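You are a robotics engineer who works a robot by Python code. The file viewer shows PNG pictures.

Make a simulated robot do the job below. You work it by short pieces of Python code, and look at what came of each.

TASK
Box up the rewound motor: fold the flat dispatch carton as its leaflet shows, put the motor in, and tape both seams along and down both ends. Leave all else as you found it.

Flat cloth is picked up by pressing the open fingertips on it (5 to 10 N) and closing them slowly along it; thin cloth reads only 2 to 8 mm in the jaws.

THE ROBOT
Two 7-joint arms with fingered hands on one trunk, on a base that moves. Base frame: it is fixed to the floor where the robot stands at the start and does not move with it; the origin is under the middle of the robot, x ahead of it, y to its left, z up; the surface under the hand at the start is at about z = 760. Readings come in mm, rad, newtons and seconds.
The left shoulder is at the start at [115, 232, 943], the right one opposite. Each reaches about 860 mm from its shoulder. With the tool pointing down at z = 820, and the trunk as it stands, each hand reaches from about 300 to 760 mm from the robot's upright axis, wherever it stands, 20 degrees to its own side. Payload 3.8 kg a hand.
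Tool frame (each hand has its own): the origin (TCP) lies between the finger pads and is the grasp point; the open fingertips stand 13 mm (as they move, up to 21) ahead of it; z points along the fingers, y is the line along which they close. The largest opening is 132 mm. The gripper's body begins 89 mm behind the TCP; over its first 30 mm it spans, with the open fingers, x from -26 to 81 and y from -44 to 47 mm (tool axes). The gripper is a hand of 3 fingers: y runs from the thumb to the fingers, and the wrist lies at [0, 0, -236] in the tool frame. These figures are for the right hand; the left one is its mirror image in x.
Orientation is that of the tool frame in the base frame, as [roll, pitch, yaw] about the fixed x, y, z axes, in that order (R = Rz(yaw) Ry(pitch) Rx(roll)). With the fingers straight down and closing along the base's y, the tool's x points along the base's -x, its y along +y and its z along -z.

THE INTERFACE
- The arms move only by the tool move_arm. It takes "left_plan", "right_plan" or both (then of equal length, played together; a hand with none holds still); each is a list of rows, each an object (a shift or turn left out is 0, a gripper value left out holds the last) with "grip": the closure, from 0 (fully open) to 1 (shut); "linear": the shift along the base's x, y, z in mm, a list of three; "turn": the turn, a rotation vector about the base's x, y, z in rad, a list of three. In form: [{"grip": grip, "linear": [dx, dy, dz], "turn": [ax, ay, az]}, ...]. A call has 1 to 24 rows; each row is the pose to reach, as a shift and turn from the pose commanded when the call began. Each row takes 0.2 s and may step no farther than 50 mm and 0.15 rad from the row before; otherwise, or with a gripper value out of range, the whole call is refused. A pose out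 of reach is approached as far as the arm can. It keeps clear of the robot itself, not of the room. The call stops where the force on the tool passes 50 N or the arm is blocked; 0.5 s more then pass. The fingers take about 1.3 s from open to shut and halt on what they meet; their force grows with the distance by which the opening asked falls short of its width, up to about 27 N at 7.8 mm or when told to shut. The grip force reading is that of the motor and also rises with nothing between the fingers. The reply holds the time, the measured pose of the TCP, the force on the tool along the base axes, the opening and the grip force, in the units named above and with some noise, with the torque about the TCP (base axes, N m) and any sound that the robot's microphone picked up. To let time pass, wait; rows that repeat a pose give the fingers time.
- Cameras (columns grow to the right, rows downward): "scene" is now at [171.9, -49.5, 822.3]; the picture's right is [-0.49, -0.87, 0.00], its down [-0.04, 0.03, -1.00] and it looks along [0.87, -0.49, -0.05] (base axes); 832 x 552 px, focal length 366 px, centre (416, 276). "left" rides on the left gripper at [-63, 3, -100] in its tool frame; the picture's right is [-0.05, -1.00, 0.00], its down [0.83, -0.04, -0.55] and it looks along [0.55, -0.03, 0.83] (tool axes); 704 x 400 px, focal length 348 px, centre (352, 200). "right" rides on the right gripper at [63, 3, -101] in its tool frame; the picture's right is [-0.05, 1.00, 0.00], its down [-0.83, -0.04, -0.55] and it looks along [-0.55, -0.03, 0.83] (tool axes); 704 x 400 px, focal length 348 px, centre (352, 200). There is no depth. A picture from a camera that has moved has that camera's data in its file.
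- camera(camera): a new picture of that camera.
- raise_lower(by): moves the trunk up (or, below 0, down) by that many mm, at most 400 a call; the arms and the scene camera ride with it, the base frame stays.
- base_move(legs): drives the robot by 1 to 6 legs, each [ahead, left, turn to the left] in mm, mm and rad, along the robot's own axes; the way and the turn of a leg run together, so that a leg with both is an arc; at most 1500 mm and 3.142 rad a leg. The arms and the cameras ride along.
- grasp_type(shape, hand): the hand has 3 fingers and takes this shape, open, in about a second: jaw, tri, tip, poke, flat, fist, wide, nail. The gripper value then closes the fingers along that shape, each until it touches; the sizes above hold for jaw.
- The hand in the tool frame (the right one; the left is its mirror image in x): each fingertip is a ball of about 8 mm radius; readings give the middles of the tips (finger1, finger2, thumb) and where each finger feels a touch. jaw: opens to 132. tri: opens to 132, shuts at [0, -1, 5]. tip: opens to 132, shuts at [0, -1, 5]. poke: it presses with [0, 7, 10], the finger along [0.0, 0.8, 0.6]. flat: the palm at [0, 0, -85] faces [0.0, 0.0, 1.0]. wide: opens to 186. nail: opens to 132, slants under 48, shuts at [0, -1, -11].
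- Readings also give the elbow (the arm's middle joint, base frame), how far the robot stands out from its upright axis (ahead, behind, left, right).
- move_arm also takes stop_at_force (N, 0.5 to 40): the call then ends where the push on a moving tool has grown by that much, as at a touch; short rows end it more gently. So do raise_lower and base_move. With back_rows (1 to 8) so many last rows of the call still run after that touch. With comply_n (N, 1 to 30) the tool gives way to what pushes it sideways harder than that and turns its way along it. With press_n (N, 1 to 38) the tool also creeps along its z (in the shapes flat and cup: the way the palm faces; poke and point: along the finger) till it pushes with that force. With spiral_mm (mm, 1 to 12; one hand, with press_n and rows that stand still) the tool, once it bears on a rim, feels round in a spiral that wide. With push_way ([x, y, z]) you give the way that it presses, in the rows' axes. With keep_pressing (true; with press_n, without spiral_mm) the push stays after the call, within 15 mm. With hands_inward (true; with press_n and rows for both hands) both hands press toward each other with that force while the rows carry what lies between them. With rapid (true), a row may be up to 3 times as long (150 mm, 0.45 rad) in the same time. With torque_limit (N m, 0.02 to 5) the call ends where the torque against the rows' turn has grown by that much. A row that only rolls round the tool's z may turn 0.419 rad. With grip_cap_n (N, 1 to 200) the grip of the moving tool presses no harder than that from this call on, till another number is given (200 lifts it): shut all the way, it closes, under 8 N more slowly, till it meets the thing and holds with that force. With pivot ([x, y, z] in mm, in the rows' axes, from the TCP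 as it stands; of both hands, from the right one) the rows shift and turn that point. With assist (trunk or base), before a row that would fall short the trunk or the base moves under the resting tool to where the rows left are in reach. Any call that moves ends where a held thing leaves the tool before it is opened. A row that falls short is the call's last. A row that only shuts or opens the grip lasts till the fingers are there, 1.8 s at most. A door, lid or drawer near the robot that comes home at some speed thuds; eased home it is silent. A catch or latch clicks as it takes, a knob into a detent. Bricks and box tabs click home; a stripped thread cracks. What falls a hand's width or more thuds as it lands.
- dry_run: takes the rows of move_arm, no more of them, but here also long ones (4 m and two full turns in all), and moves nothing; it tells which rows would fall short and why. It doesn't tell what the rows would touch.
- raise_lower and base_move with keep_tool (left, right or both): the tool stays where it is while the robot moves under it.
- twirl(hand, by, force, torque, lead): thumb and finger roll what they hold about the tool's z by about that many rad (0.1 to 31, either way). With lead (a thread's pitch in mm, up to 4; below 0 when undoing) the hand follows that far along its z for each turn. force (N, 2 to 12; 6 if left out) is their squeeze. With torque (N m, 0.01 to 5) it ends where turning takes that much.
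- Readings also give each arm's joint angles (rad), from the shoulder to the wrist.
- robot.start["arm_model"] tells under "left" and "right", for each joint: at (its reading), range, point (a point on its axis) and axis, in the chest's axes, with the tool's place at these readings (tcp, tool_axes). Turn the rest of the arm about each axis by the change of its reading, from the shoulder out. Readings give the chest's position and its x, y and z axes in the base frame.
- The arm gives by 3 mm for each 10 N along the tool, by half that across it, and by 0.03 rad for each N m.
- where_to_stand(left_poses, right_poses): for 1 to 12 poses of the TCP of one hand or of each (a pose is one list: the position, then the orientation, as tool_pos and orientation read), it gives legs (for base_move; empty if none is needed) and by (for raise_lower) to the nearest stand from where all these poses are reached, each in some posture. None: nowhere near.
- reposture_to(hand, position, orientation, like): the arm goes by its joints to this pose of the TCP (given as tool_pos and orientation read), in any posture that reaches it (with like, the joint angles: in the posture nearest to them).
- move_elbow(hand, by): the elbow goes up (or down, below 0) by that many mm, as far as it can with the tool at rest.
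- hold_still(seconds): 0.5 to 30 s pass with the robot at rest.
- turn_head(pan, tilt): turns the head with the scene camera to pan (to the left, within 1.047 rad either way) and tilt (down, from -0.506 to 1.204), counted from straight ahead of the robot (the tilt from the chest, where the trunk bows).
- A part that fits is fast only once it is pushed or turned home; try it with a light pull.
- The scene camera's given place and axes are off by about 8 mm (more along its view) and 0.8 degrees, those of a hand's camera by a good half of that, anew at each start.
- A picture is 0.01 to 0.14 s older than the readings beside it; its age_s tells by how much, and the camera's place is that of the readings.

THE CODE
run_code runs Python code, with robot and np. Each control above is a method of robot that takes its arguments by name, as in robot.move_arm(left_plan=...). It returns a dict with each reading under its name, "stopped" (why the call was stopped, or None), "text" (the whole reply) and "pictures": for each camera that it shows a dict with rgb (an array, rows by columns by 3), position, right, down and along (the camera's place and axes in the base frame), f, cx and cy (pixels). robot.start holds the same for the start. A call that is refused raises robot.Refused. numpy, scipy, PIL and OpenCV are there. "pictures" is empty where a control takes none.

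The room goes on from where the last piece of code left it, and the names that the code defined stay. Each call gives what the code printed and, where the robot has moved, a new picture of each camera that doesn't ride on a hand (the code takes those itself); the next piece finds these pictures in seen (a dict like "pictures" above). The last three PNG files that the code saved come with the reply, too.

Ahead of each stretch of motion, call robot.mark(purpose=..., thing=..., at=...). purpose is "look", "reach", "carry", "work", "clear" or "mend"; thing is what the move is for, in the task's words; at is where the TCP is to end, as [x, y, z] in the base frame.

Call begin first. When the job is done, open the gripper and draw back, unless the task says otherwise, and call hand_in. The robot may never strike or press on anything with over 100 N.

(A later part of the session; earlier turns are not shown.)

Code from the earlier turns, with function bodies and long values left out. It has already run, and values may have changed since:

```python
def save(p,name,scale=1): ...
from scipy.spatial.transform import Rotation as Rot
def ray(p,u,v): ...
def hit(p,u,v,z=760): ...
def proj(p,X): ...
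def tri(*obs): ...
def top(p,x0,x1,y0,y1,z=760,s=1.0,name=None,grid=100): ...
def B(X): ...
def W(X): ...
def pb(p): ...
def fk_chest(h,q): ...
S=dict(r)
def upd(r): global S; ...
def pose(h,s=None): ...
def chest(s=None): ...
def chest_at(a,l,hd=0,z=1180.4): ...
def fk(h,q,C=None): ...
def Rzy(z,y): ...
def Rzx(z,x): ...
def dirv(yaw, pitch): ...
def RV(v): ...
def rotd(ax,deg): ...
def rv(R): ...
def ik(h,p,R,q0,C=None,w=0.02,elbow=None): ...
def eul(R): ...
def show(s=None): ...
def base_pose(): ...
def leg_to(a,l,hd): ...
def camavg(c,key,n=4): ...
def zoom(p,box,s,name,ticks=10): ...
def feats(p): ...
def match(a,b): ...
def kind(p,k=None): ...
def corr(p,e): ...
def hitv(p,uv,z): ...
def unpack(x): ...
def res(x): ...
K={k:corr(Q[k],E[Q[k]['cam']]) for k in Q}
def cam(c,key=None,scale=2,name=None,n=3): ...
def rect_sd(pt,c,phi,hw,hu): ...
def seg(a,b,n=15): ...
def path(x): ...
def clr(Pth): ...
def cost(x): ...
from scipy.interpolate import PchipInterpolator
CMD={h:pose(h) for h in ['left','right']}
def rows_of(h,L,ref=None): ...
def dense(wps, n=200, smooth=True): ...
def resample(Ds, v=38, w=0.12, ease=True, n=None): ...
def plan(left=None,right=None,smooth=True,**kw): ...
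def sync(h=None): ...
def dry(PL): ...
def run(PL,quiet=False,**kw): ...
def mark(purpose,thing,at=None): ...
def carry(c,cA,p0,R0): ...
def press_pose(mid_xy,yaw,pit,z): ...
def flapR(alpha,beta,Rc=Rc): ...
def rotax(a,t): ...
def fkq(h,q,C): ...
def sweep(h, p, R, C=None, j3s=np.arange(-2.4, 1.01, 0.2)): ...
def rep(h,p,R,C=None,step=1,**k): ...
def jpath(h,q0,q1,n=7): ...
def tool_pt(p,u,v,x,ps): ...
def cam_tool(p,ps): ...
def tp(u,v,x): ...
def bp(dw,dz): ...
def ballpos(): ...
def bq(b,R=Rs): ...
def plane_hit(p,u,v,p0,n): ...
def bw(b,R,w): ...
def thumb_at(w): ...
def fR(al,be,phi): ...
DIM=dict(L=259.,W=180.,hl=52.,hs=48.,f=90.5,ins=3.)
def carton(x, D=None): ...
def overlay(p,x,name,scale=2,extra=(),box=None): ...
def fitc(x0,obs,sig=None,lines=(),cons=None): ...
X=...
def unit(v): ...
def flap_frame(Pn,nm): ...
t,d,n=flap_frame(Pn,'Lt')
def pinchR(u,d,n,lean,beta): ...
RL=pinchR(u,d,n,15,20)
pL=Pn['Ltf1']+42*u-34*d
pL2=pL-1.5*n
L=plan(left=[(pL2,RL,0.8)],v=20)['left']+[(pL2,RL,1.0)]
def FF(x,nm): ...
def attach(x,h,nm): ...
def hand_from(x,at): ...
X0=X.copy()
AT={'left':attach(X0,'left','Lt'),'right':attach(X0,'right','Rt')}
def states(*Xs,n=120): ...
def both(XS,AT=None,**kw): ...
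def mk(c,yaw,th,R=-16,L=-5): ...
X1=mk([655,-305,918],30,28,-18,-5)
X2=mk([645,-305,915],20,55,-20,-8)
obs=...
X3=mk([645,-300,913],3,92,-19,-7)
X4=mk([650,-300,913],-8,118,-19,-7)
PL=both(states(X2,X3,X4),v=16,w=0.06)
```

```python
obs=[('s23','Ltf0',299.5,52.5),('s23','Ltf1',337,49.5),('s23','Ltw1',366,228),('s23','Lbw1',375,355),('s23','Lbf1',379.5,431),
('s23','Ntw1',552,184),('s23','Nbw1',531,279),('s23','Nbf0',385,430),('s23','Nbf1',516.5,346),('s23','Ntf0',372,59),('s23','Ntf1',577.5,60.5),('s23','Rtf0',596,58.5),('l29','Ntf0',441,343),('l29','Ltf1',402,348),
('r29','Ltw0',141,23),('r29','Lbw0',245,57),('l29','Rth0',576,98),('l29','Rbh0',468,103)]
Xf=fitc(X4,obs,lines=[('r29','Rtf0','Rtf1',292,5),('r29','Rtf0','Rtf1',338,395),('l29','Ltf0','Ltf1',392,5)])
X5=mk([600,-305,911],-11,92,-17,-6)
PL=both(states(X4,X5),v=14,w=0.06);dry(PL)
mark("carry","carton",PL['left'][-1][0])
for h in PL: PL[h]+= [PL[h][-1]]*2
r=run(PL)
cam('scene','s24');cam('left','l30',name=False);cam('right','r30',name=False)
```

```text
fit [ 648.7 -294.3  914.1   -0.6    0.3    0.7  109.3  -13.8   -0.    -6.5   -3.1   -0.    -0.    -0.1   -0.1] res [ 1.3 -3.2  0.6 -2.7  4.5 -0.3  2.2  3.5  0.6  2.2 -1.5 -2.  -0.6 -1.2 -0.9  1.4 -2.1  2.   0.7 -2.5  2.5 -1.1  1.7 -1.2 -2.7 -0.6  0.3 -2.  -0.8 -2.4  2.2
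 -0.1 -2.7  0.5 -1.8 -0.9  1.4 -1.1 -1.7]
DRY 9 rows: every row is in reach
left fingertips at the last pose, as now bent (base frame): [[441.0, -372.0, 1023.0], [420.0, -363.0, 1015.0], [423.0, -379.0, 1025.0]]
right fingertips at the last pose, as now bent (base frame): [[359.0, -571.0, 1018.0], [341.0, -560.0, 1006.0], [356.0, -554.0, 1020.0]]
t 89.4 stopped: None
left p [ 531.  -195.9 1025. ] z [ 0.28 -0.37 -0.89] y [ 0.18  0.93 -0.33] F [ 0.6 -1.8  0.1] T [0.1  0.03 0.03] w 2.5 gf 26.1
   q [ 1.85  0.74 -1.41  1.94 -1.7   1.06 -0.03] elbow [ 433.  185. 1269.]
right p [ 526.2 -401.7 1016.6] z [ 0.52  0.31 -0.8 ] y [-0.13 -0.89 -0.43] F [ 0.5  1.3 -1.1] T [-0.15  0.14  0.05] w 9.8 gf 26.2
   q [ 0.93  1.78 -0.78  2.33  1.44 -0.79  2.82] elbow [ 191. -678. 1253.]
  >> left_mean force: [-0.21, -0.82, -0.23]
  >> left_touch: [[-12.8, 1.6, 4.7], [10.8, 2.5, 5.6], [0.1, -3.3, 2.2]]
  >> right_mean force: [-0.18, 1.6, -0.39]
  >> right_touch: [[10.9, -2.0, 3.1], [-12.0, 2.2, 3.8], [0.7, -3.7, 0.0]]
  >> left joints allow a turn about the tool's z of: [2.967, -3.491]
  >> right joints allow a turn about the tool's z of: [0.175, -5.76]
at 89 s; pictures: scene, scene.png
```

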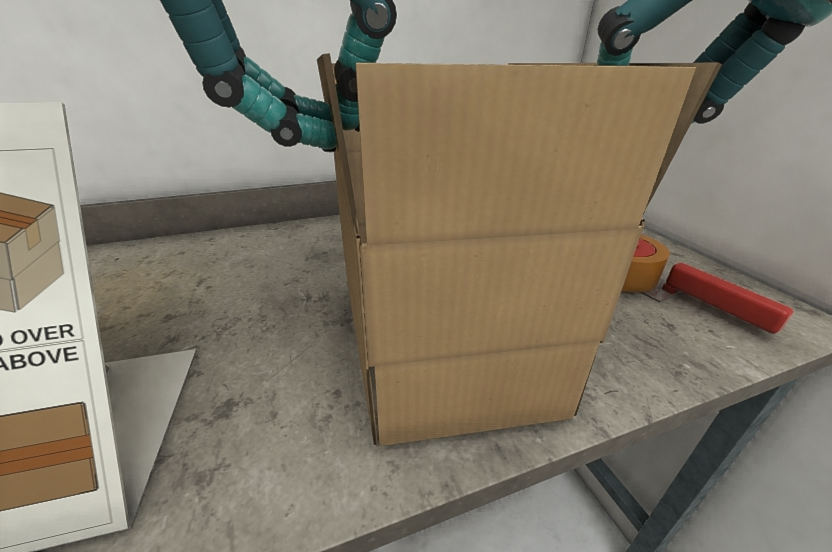

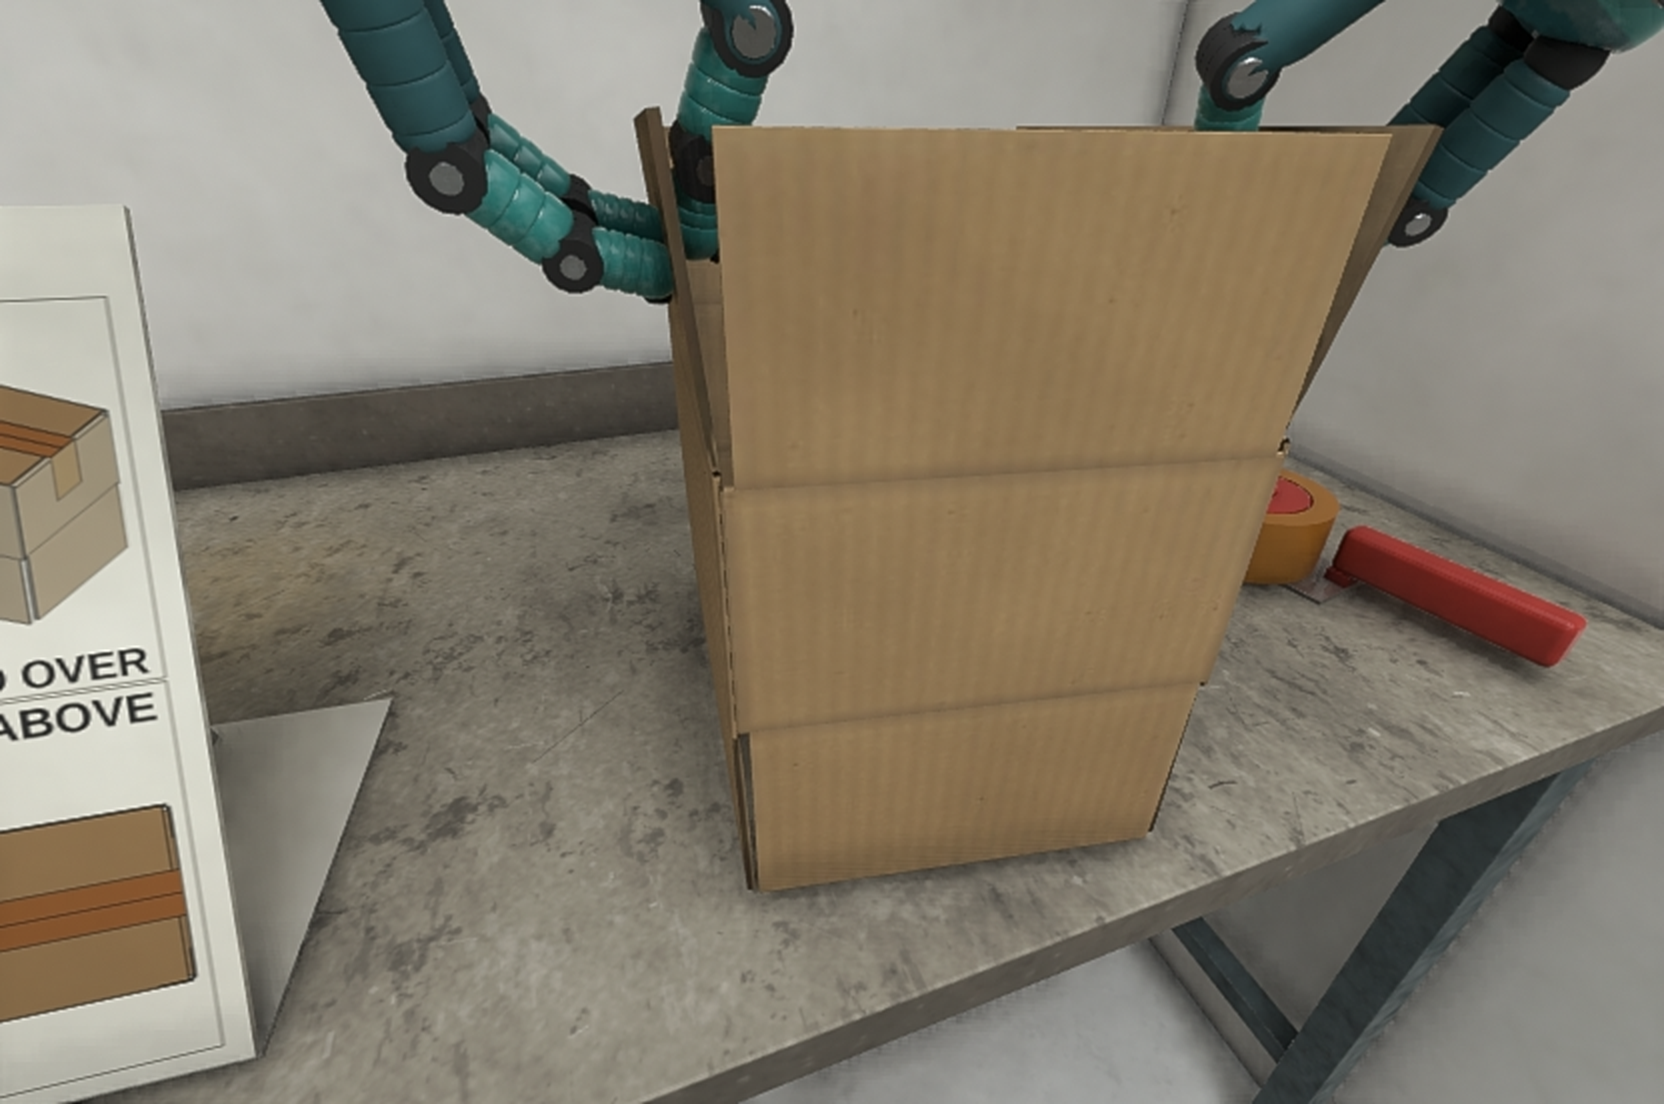

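```python
def carton(x,D=None):
    D=D or DIM;L,W_,f=D['L'],D['W'],D['f'];th=np.radians(x[6]);T=D.get('t',3.6)/2
    V=np.array([[0,0,0],[L,0,0],[L+W_*np.cos(th),W_*np.sin(th),0],[W_*np.cos(th),W_*np.sin(th),0]]);V=V-V.mean(0)
    R=Rot.from_euler('ZYX',x[3:6],degrees=True).as_matrix();Pn={}
    for i,nm in enumerate('RFLN'):
        a,b=V[i],V[(i+1)%4];t=(b-a)/np.linalg.norm(b-a);n=np.array([-t[1],t[0],0]);hh=D['hl'] if i%2==0 else D['hs']
        ins=D['ins'] if i%2==0 else D.get('ins2',D['ins']);ff=f if i%2==0 else D.get('f2',f)
        for sg,e,off in ((1,'t',7),(-1,'b',11)):
            an=np.radians(x[off+i]);z=np.array([0,0,sg*1.]);d=np.cos(an)*z+np.sin(an)*n;nf=np.cos(an)*n-np.sin(an)*z
            for j,(v,tt_) in enumerate(((a,t),(b,-t))):
                for key,pt,nn in (('w',v+hh*z,n),('h',v+hh*z+ins*tt_,n),('f',v+hh*z+ins*tt_+ff*d,nf)):
                    k=f'{nm}{e}{key}{j}';Pn[k]=pt;Pn[k+'o']=pt-T*nn;Pn[k+'i']=pt+T*nn
    ks=list(Pn);A=np.array([Pn[k] for k in ks])@R.T+x[:3]
    return dict(zip(ks,A))
zoom(K['s24'],(300,40,440,460),4,'z1.png',ticks=20);zoom(K['s24'],(560,50,740,430),4,'z2.png',ticks=20)
save(K['r30'],'z3.png',2)
```

```text
at 89 s; pictures: z1.png, z2.png, z3.png
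```

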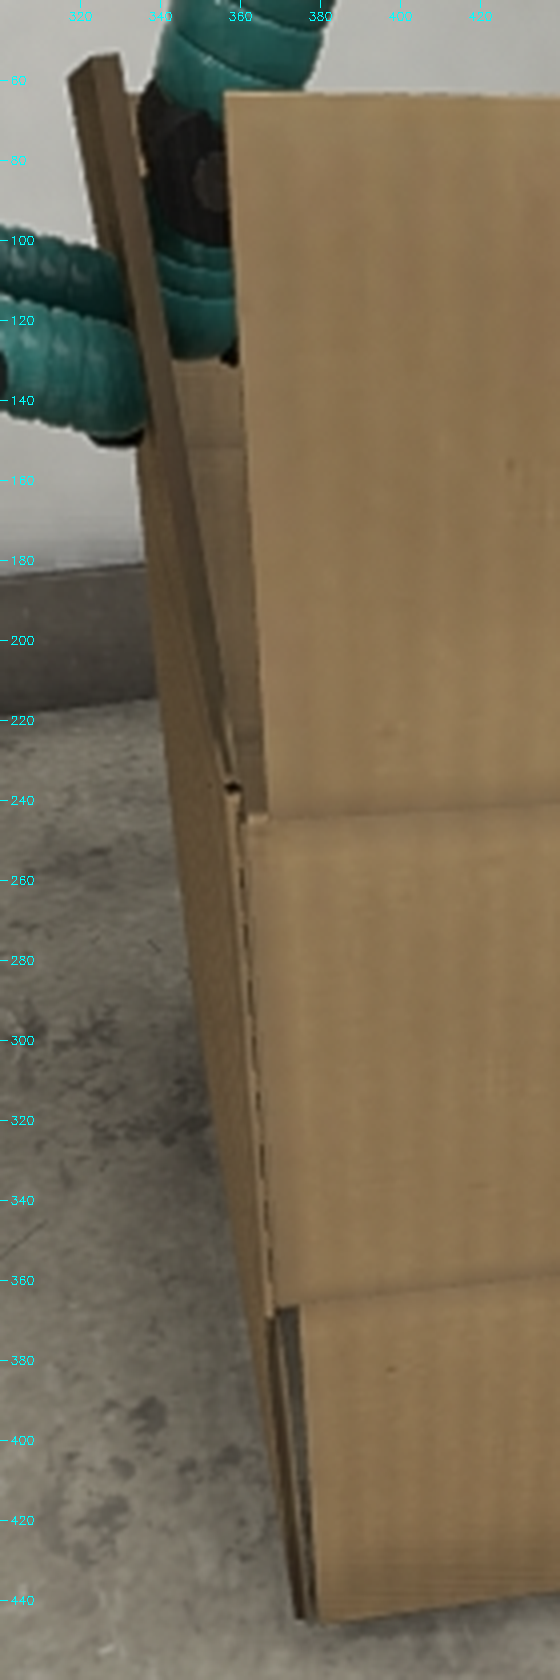

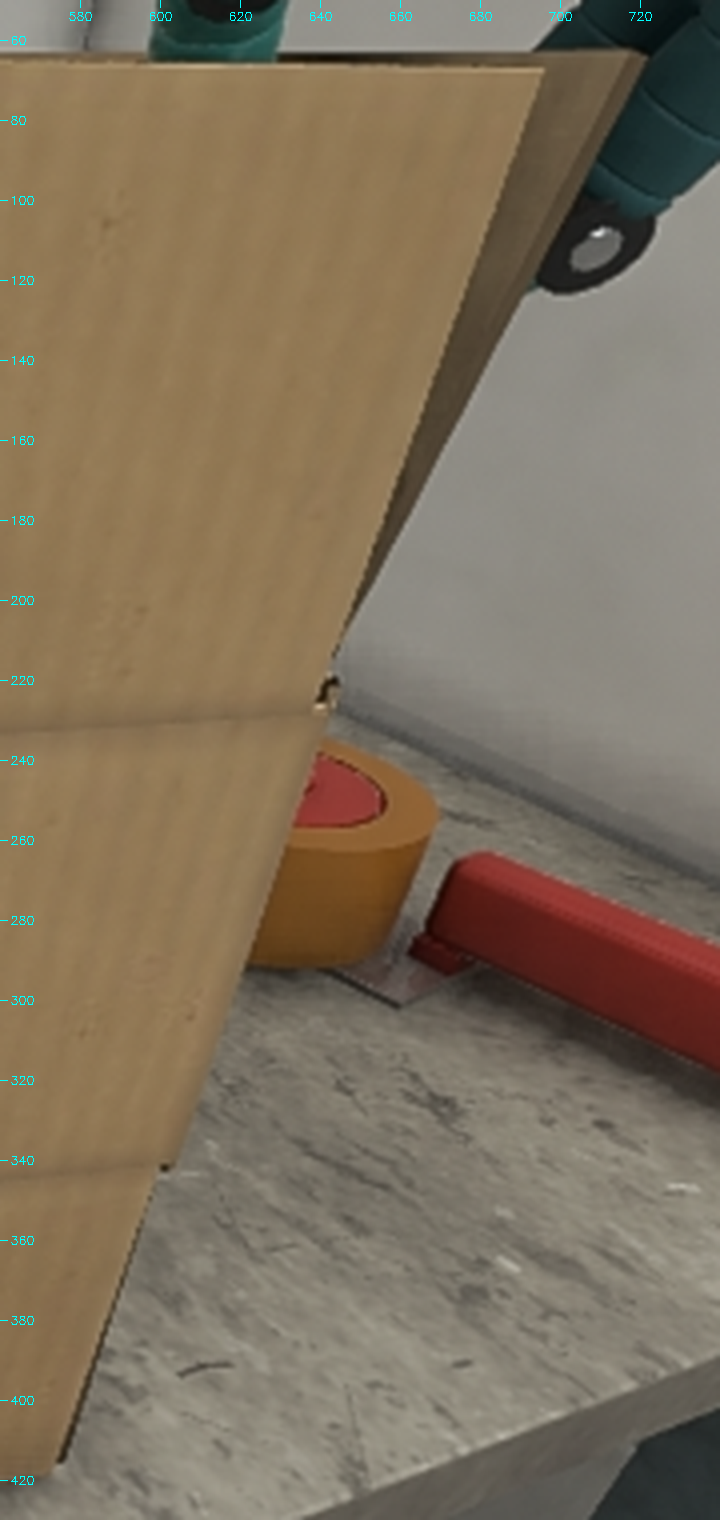

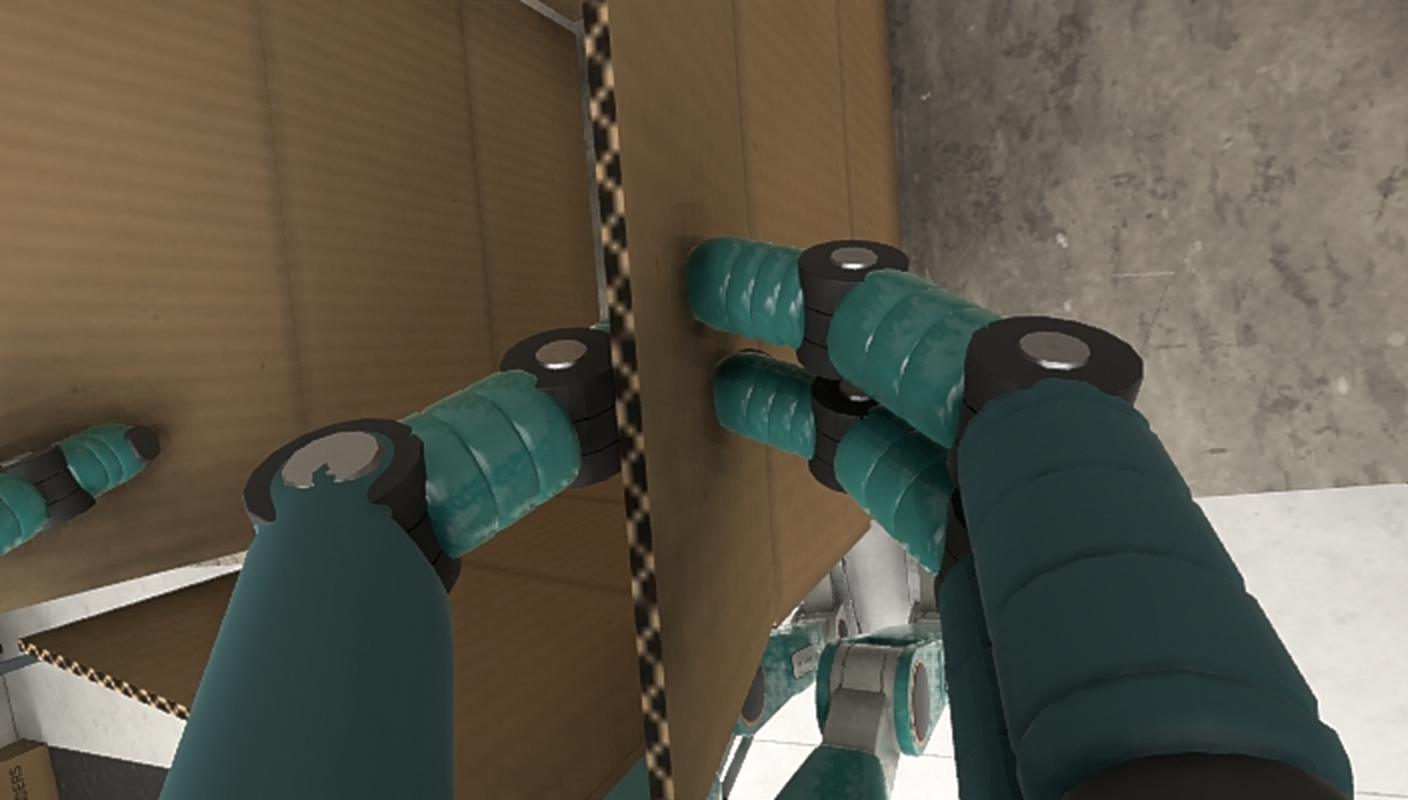

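```python
print(DIM)
cam('scene','s25',2,'s25.png')
show()
```

```text
{'L': 259.0, 'W': 180.0, 'hl': 52.0, 'hs': 48.0, 'f': 90.5, 'ins': 3.0}
t 89.4 stopped: None
left p [ 531.  -195.9 1025. ] z [ 0.28 -0.37 -0.89] y [ 0.18  0.93 -0.33] F [ 0.6 -1.8  0.1] T [0.1  0.03 0.03] w 2.5 gf 26.1
   q [ 1.85  0.74 -1.41  1.94 -1.7   1.06 -0.03] elbow [ 433.  185. 1269.]
right p [ 526.2 -401.7 1016.6] z [ 0.52  0.31 -0.8 ] y [-0.13 -0.89 -0.43] F [ 0.5  1.3 -1.1] T [-0.15  0.14  0.05] w 9.8 gf 26.2
   q [ 0.93  1.78 -0.78  2.33  1.44 -0.79  2.82] elbow [ 191. -678. 1253.]
  >> left_mean force: [-0.21, -0.82, -0.23]
  >> left_touch: [[-12.8, 1.6, 4.7], [10.8, 2.5, 5.6], [0.1, -3.3, 2.2]]
  >> right_mean force: [-0.18, 1.6, -0.39]
  >> right_touch: [[10.9, -2.0, 3.1], [-12.0, 2.2, 3.8], [0.7, -3.7, 0.0]]
  >> left joints allow a turn about the tool's z of: [2.967, -3.491]
  >> right joints allow a turn about the tool's z of: [0.175, -5.76]
at 89 s; pictures: s25.png
```

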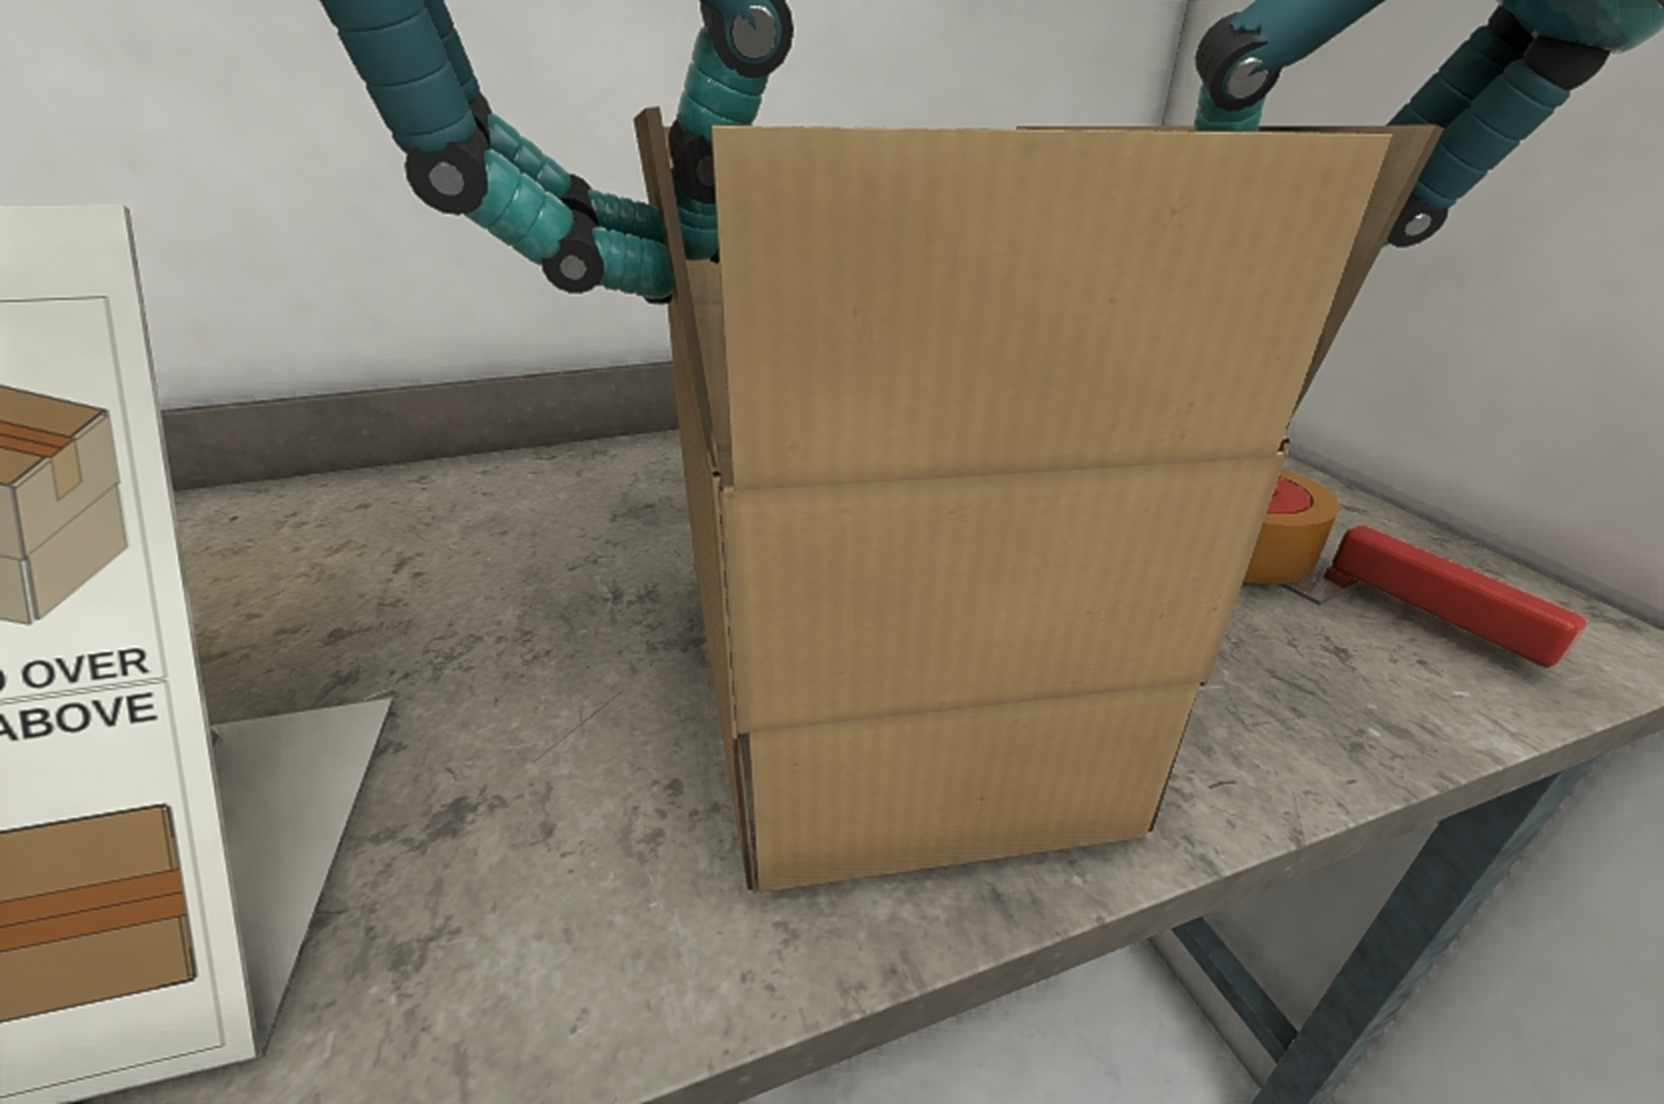

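```python
print(AT)
cam('left','l31',2,'l31.png');cam('right','r31',2,'r31.png')
```

```text
{'left': ('Lt', array([210.719,  57.18 ,  -1.552]), array([[ 0.94 , -0.   , -0.342],
       [-0.333, -0.231, -0.914],
       [-0.079,  0.973, -0.217]])), 'right': ('Rt', array([69.326, 53.802,  3.344]), array([[ 0.894,  0.044,  0.446],
       [ 0.447, -0.147, -0.882],
       [ 0.026,  0.988, -0.151]]))}
at 89 s; pictures: l31.png, r31.png
```

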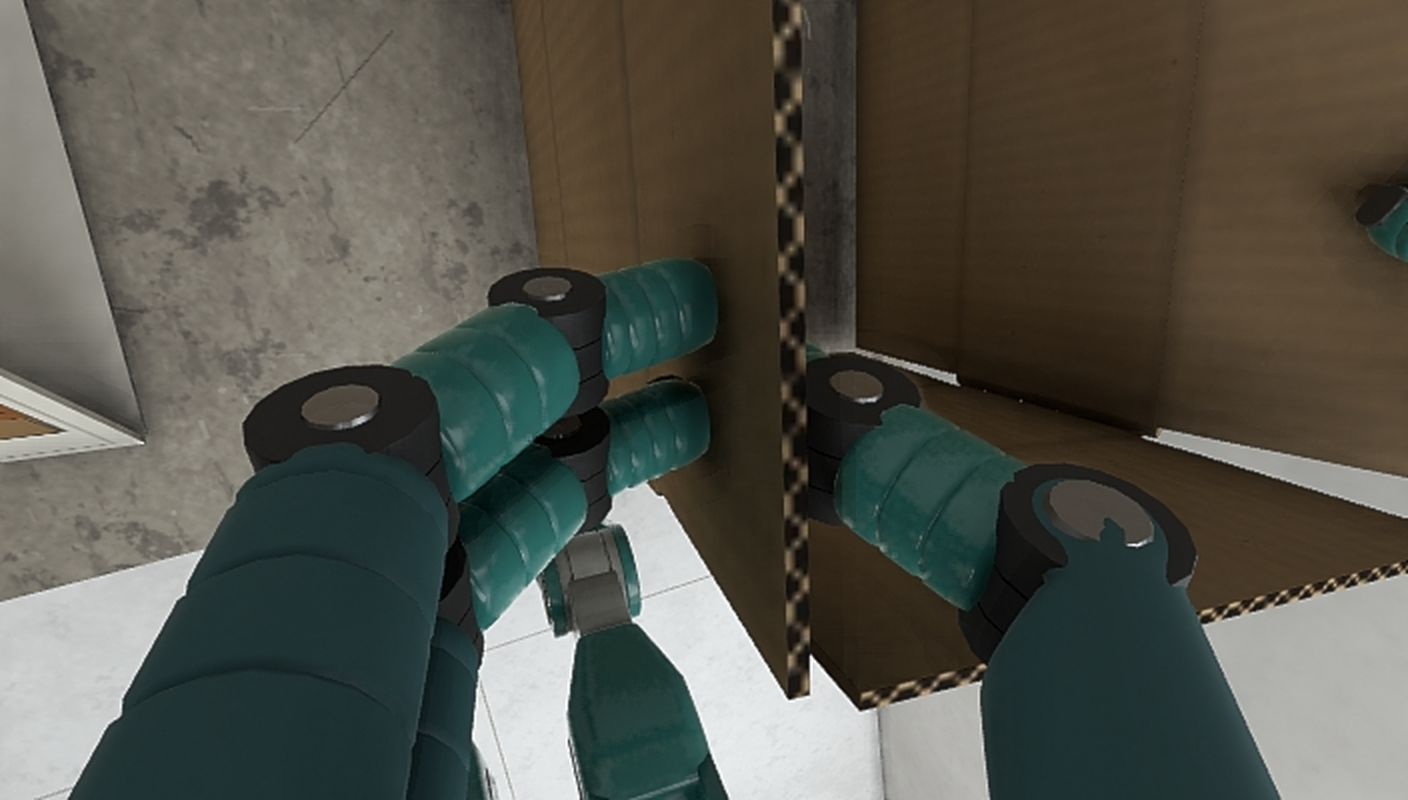

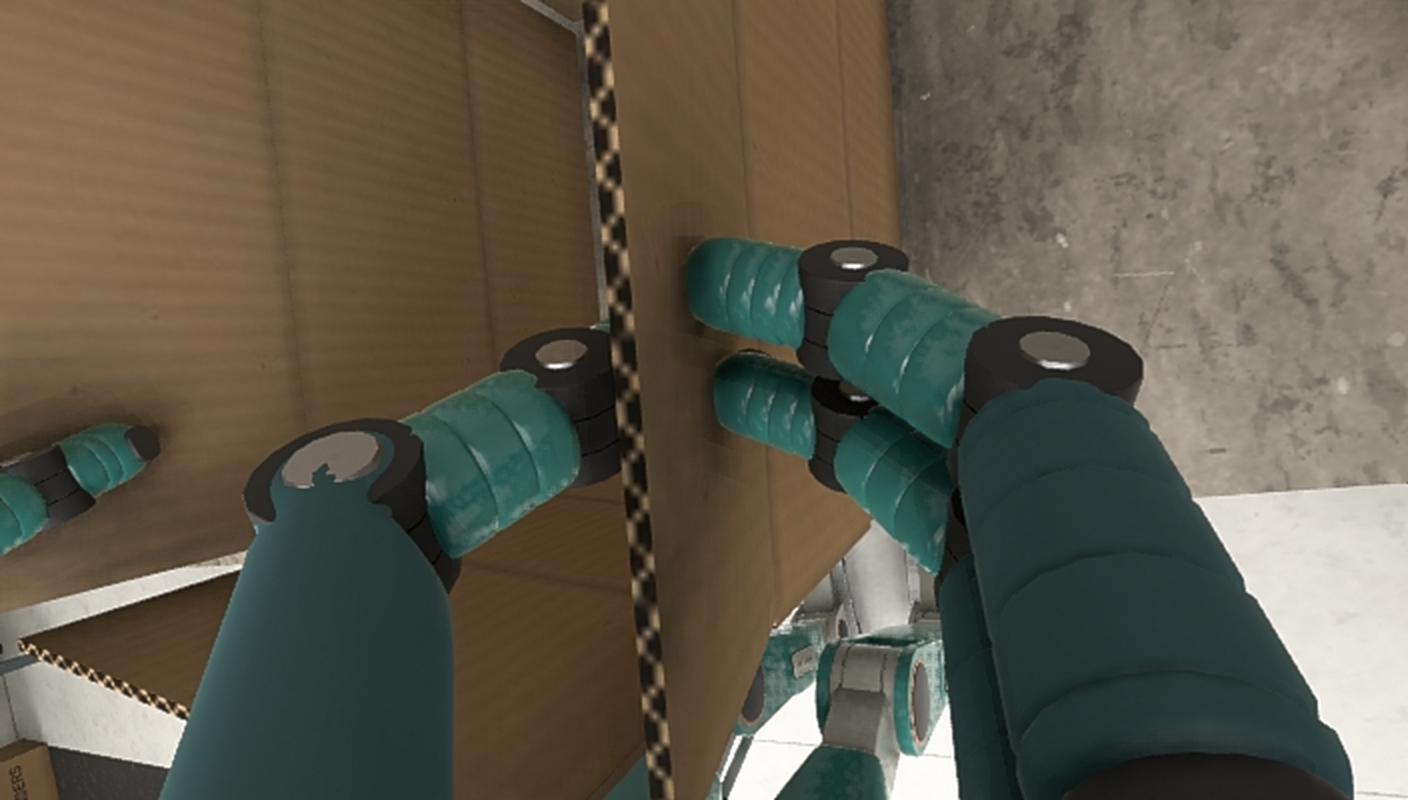

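```python
obs=[('s25','Ntf0o',356,63),('s25','Ntf1o',696,67),('s25','Nth0o',367,244),('s25','Ntw1o',642,227),('s25','Nbh0o',375,366),('s25','Nbw1o',603,341),('s25','Nbf0o',379.5,445),('s25','Nbf1o',574,416),('s25','Ltf1i',329,53.5),('s25','Ltf1o',317,59),('s25','Rtf0o',721,64),('s25','Lbf1',375,444),('r31','Ntf0',10,322)]
xa=fitc(X5,obs)
overlay(K['s25'],xa,'o1.png');overlay(K['l31'],xa,'o2.png');overlay(K['r31'],xa,'o3.png')
print(X5)
Xo=mk([640,-305,912],-16,131,-17,-6)
PL=both(states(X5,Xo),v=30,w=0.1)
for h in PL: print(h,PL[h][-1][0].round(0),PL[h][-1][1][:,2].round(2))
dry(PL)
Pn=carton(Xo);print({k:Pn[k].round(0) for k in ['Rtf0','Rtf1','Ltf0','Ltf1','Rbf0','Rbf1','Lbf0','Lbf1']})
```

```text
fit [ 599.2 -293.2  910.6   -1.4    0.8    0.3   81.7  -13.3    0.    -6.9   -2.     0.     0.    -0.8    0.2] res [-0.1  1.8  1.3 -0.2  0.7  1.  -0.5 -0.1  0.7  0.5 -1.1 -0.6  1.4  0.1 -1.9  0.9 -2.2  1.4  1.8 -3.   0.1 -0.1  0.1  0.4 -1.2 -1.1]
[ 600. -305.  911.  -11.    0.    0.   92.  -17.    0.   -6.    0.    0.    0.    0.    0.]
left [ 522. -196. 1021.] [ 0.24 -0.39 -0.89]
right [ 618. -389. 1014.] [ 0.54  0.26 -0.8 ]
DRY 5 rows: every row is in reach
left fingertips at the last pose, as now bent (base frame): [[431.0, -370.0, 1024.0], [411.0, -359.0, 1016.0], [413.0, -376.0, 1026.0]]
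right fingertips at the last pose, as now bent (base frame): [[448.0, -593.0, 1019.0], [432.0, -580.0, 1007.0], [447.0, -575.0, 1021.0]]
{'Rtf0': array([ 549., -377., 1051.]), 'Rtf1': array([ 792., -447., 1051.]), 'Ltf0': array([ 726., -249., 1054.]), 'Ltf1': array([ 483., -179., 1054.]), 'Rbf0': array([ 556., -352.,  770.]), 'Rbf1': array([ 800., -421.,  770.]), 'Lbf0': array([ 724., -258.,  770.]), 'Lbf1': array([ 480., -189.,  770.])}
at 89 s; pictures: scene, o1.png, o2.png, o3.png
```

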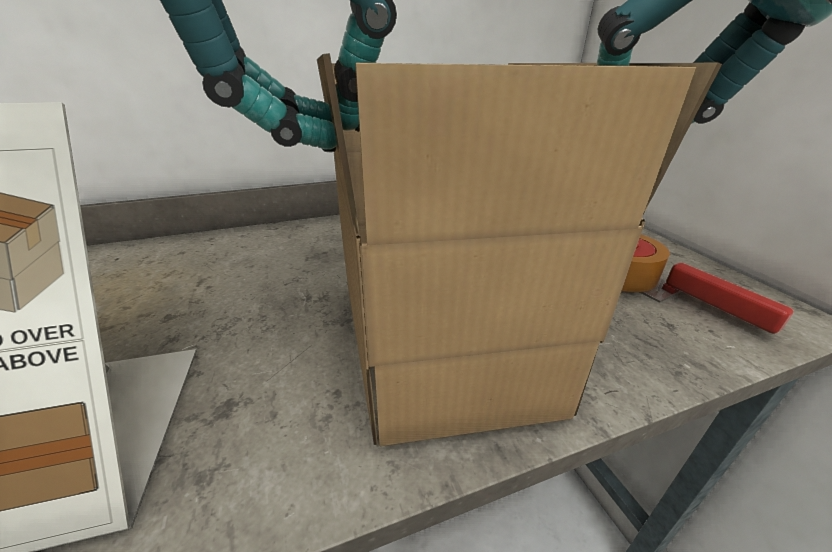

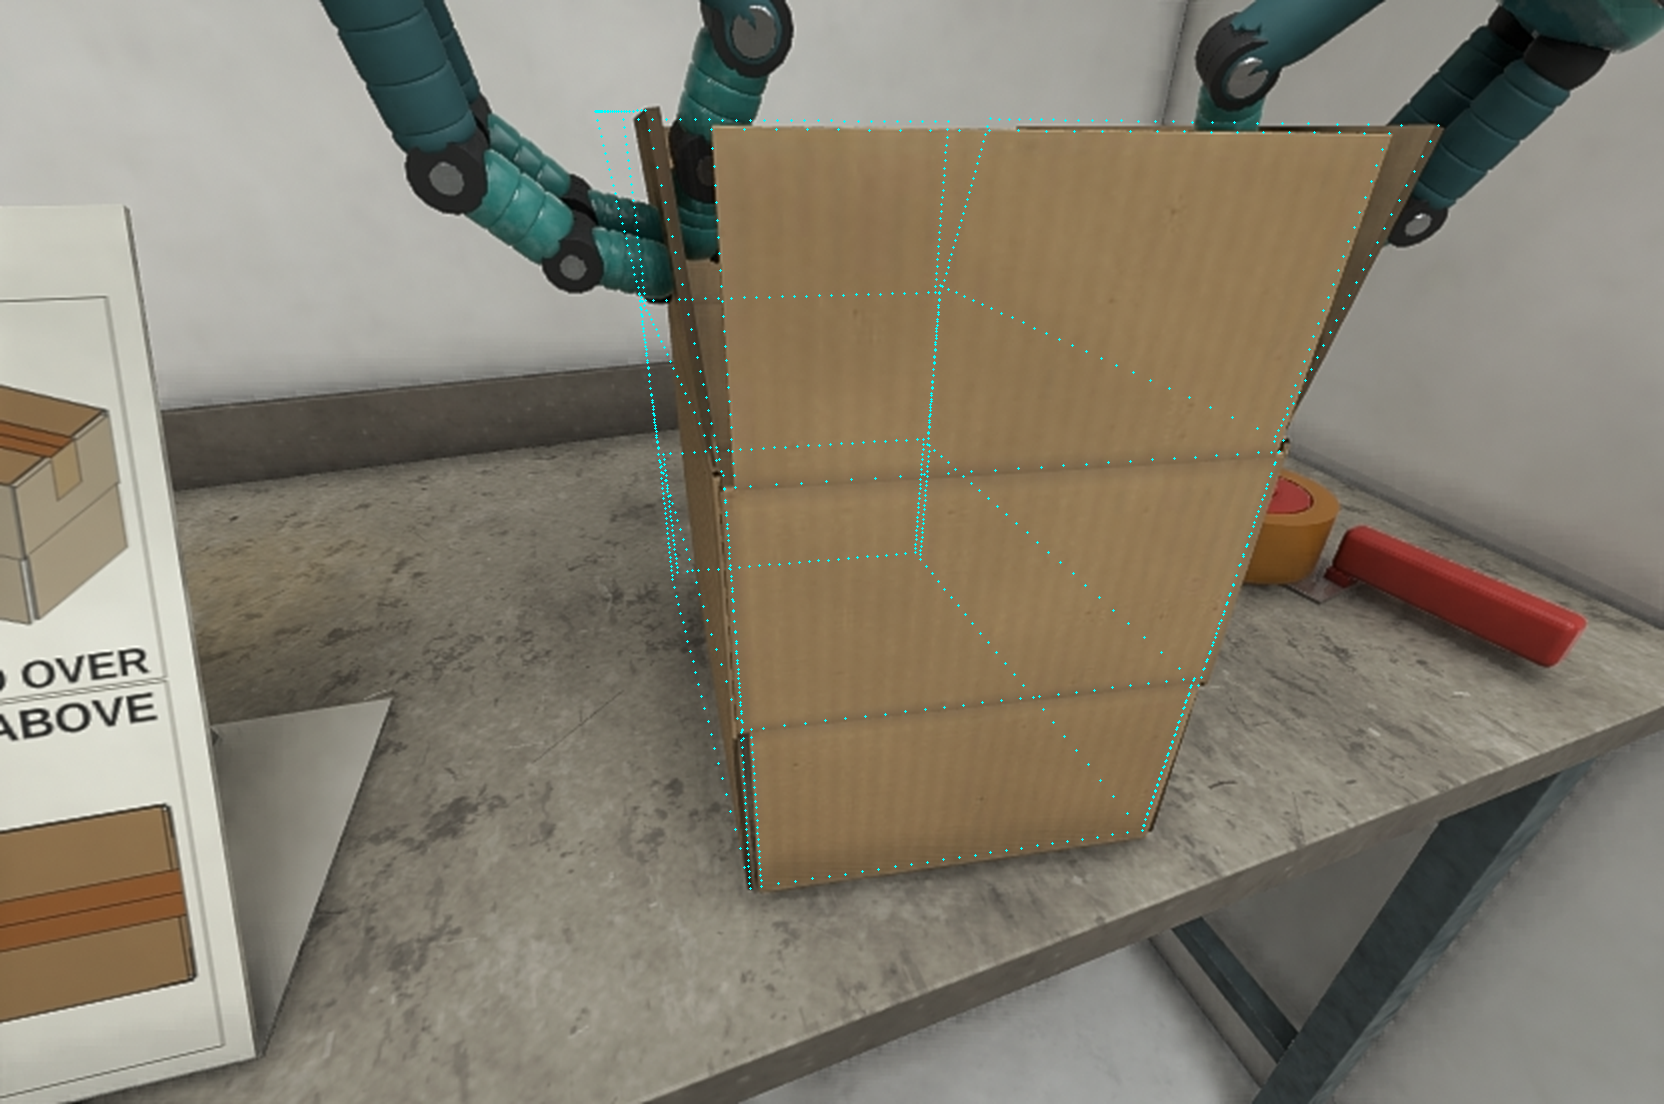

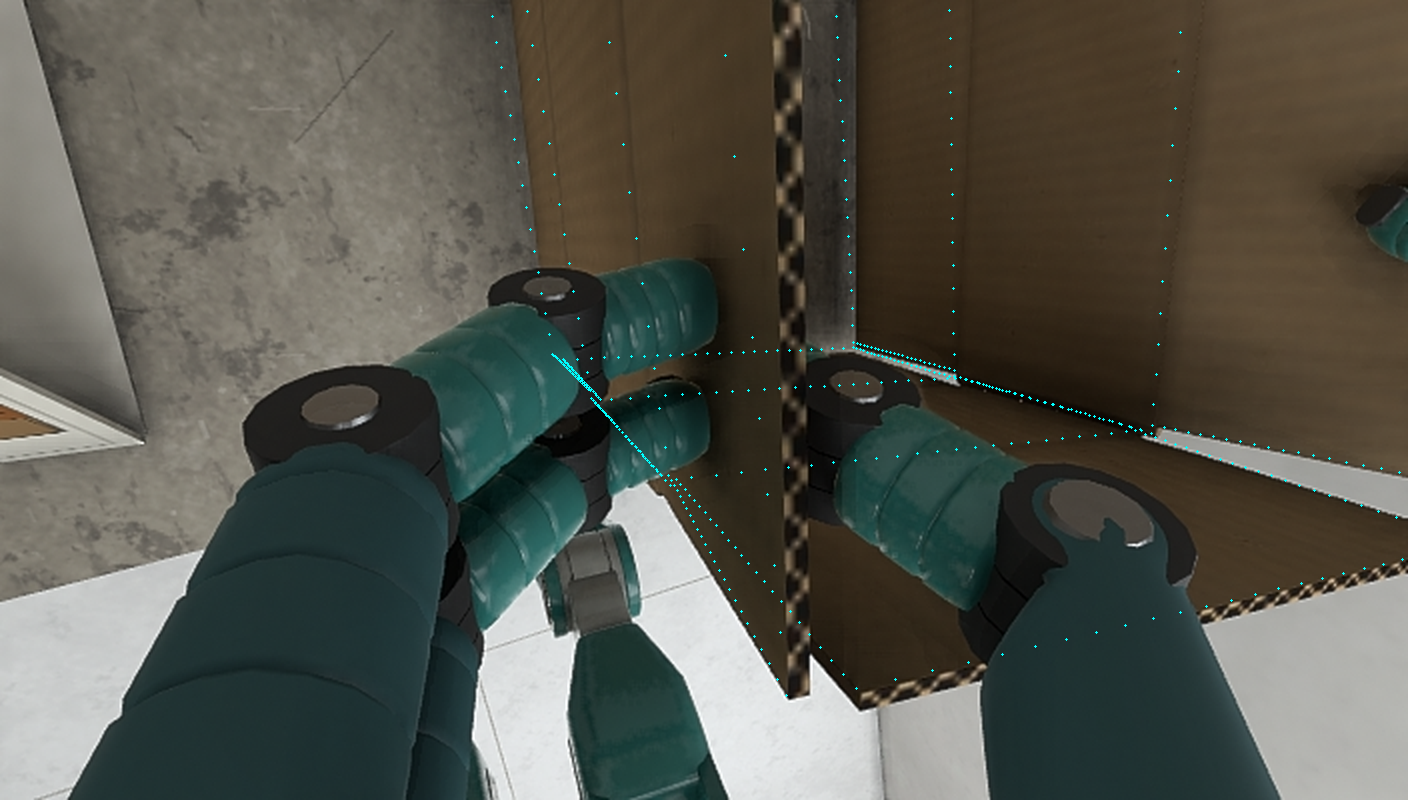

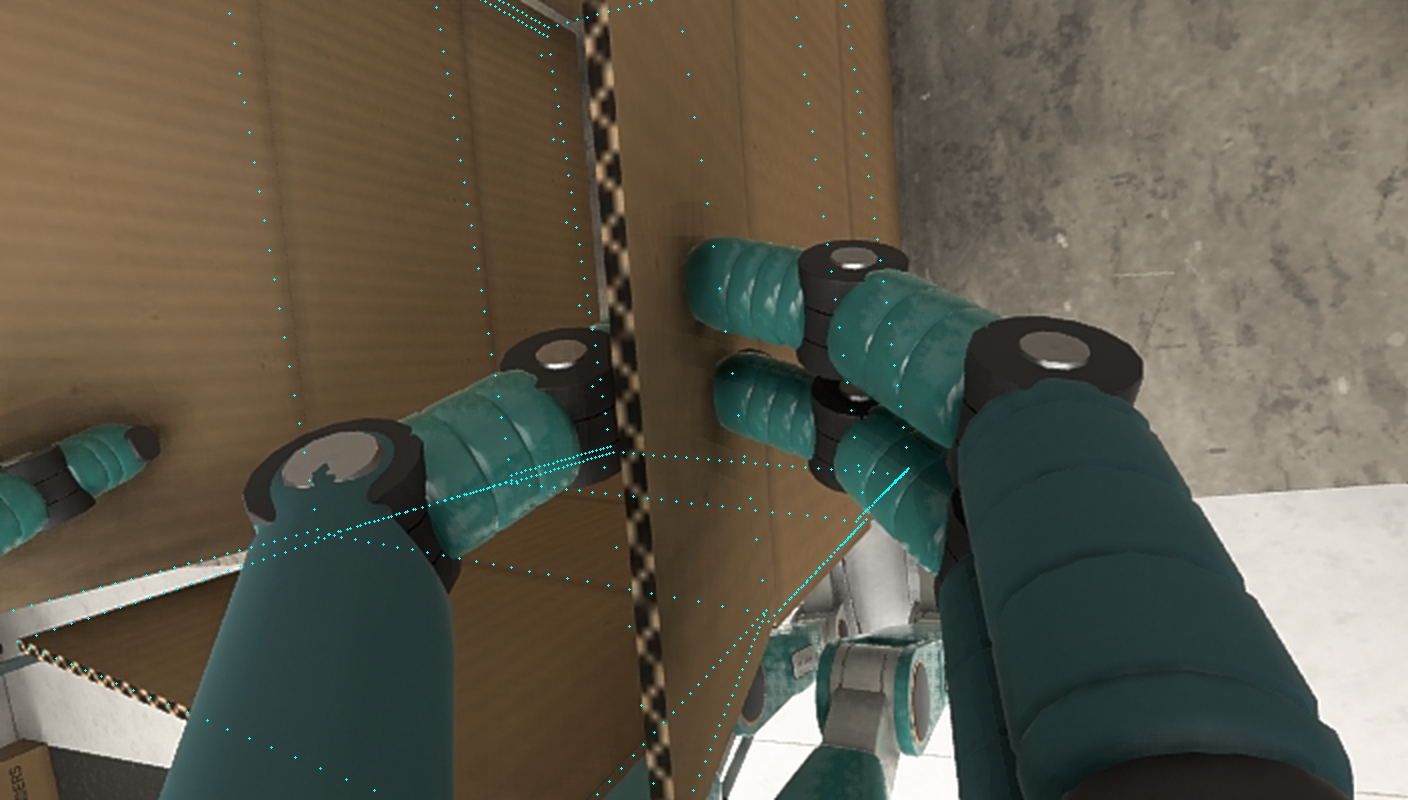

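```python
obs2=obs+[('r31','Lbf0i',290,16)]
lines=[('r31','Lth0i','Lth1i',130,10),('r31','Lbh0i','Lbh1i',231,5),('l31','Lbf0o','Lbf1o',257.5,5),('l31','Rth0i','Rth1i',600,5),('l31','Rbh0i','Rbh1i',486,5),('l31','Rbf0i','Rbf1i',428.5,5),('r31','Rbf0o','Rbf1o',444,5),('s25','Ltw0o','Lbw0o',340,220),('l31','Ltf0','Ltf1',394,5),('r31','Rtf0','Rtf1',298,5)]
xa=fitc(X5,obs2,lines=lines)
overlay(K['s25'],xa,'o1.png')
```

```text
fit [ 598.7 -303.   910.    -5.8    1.1    0.3   86.3  -13.1   -0.    -6.6   -2.4   -0.6   -0.    -0.6    0.5] res [ 0.1  1.3  0.8 -0.   0.5  0.7 -1.2 -0.4  0.5  0.8 -1.4 -0.6  1.   0.5 -2.4  0.9 -0.6  0.8  3.4 -3.7  1.4 -0.   0.5  1.  -1.6 -0.6 -1.4 -2.1  0.4  2.7  0.1
 -0.1  1.4  0.4 -0.3  2.7 -2.   0.5]
at 89 s; pictures: o1.png
```

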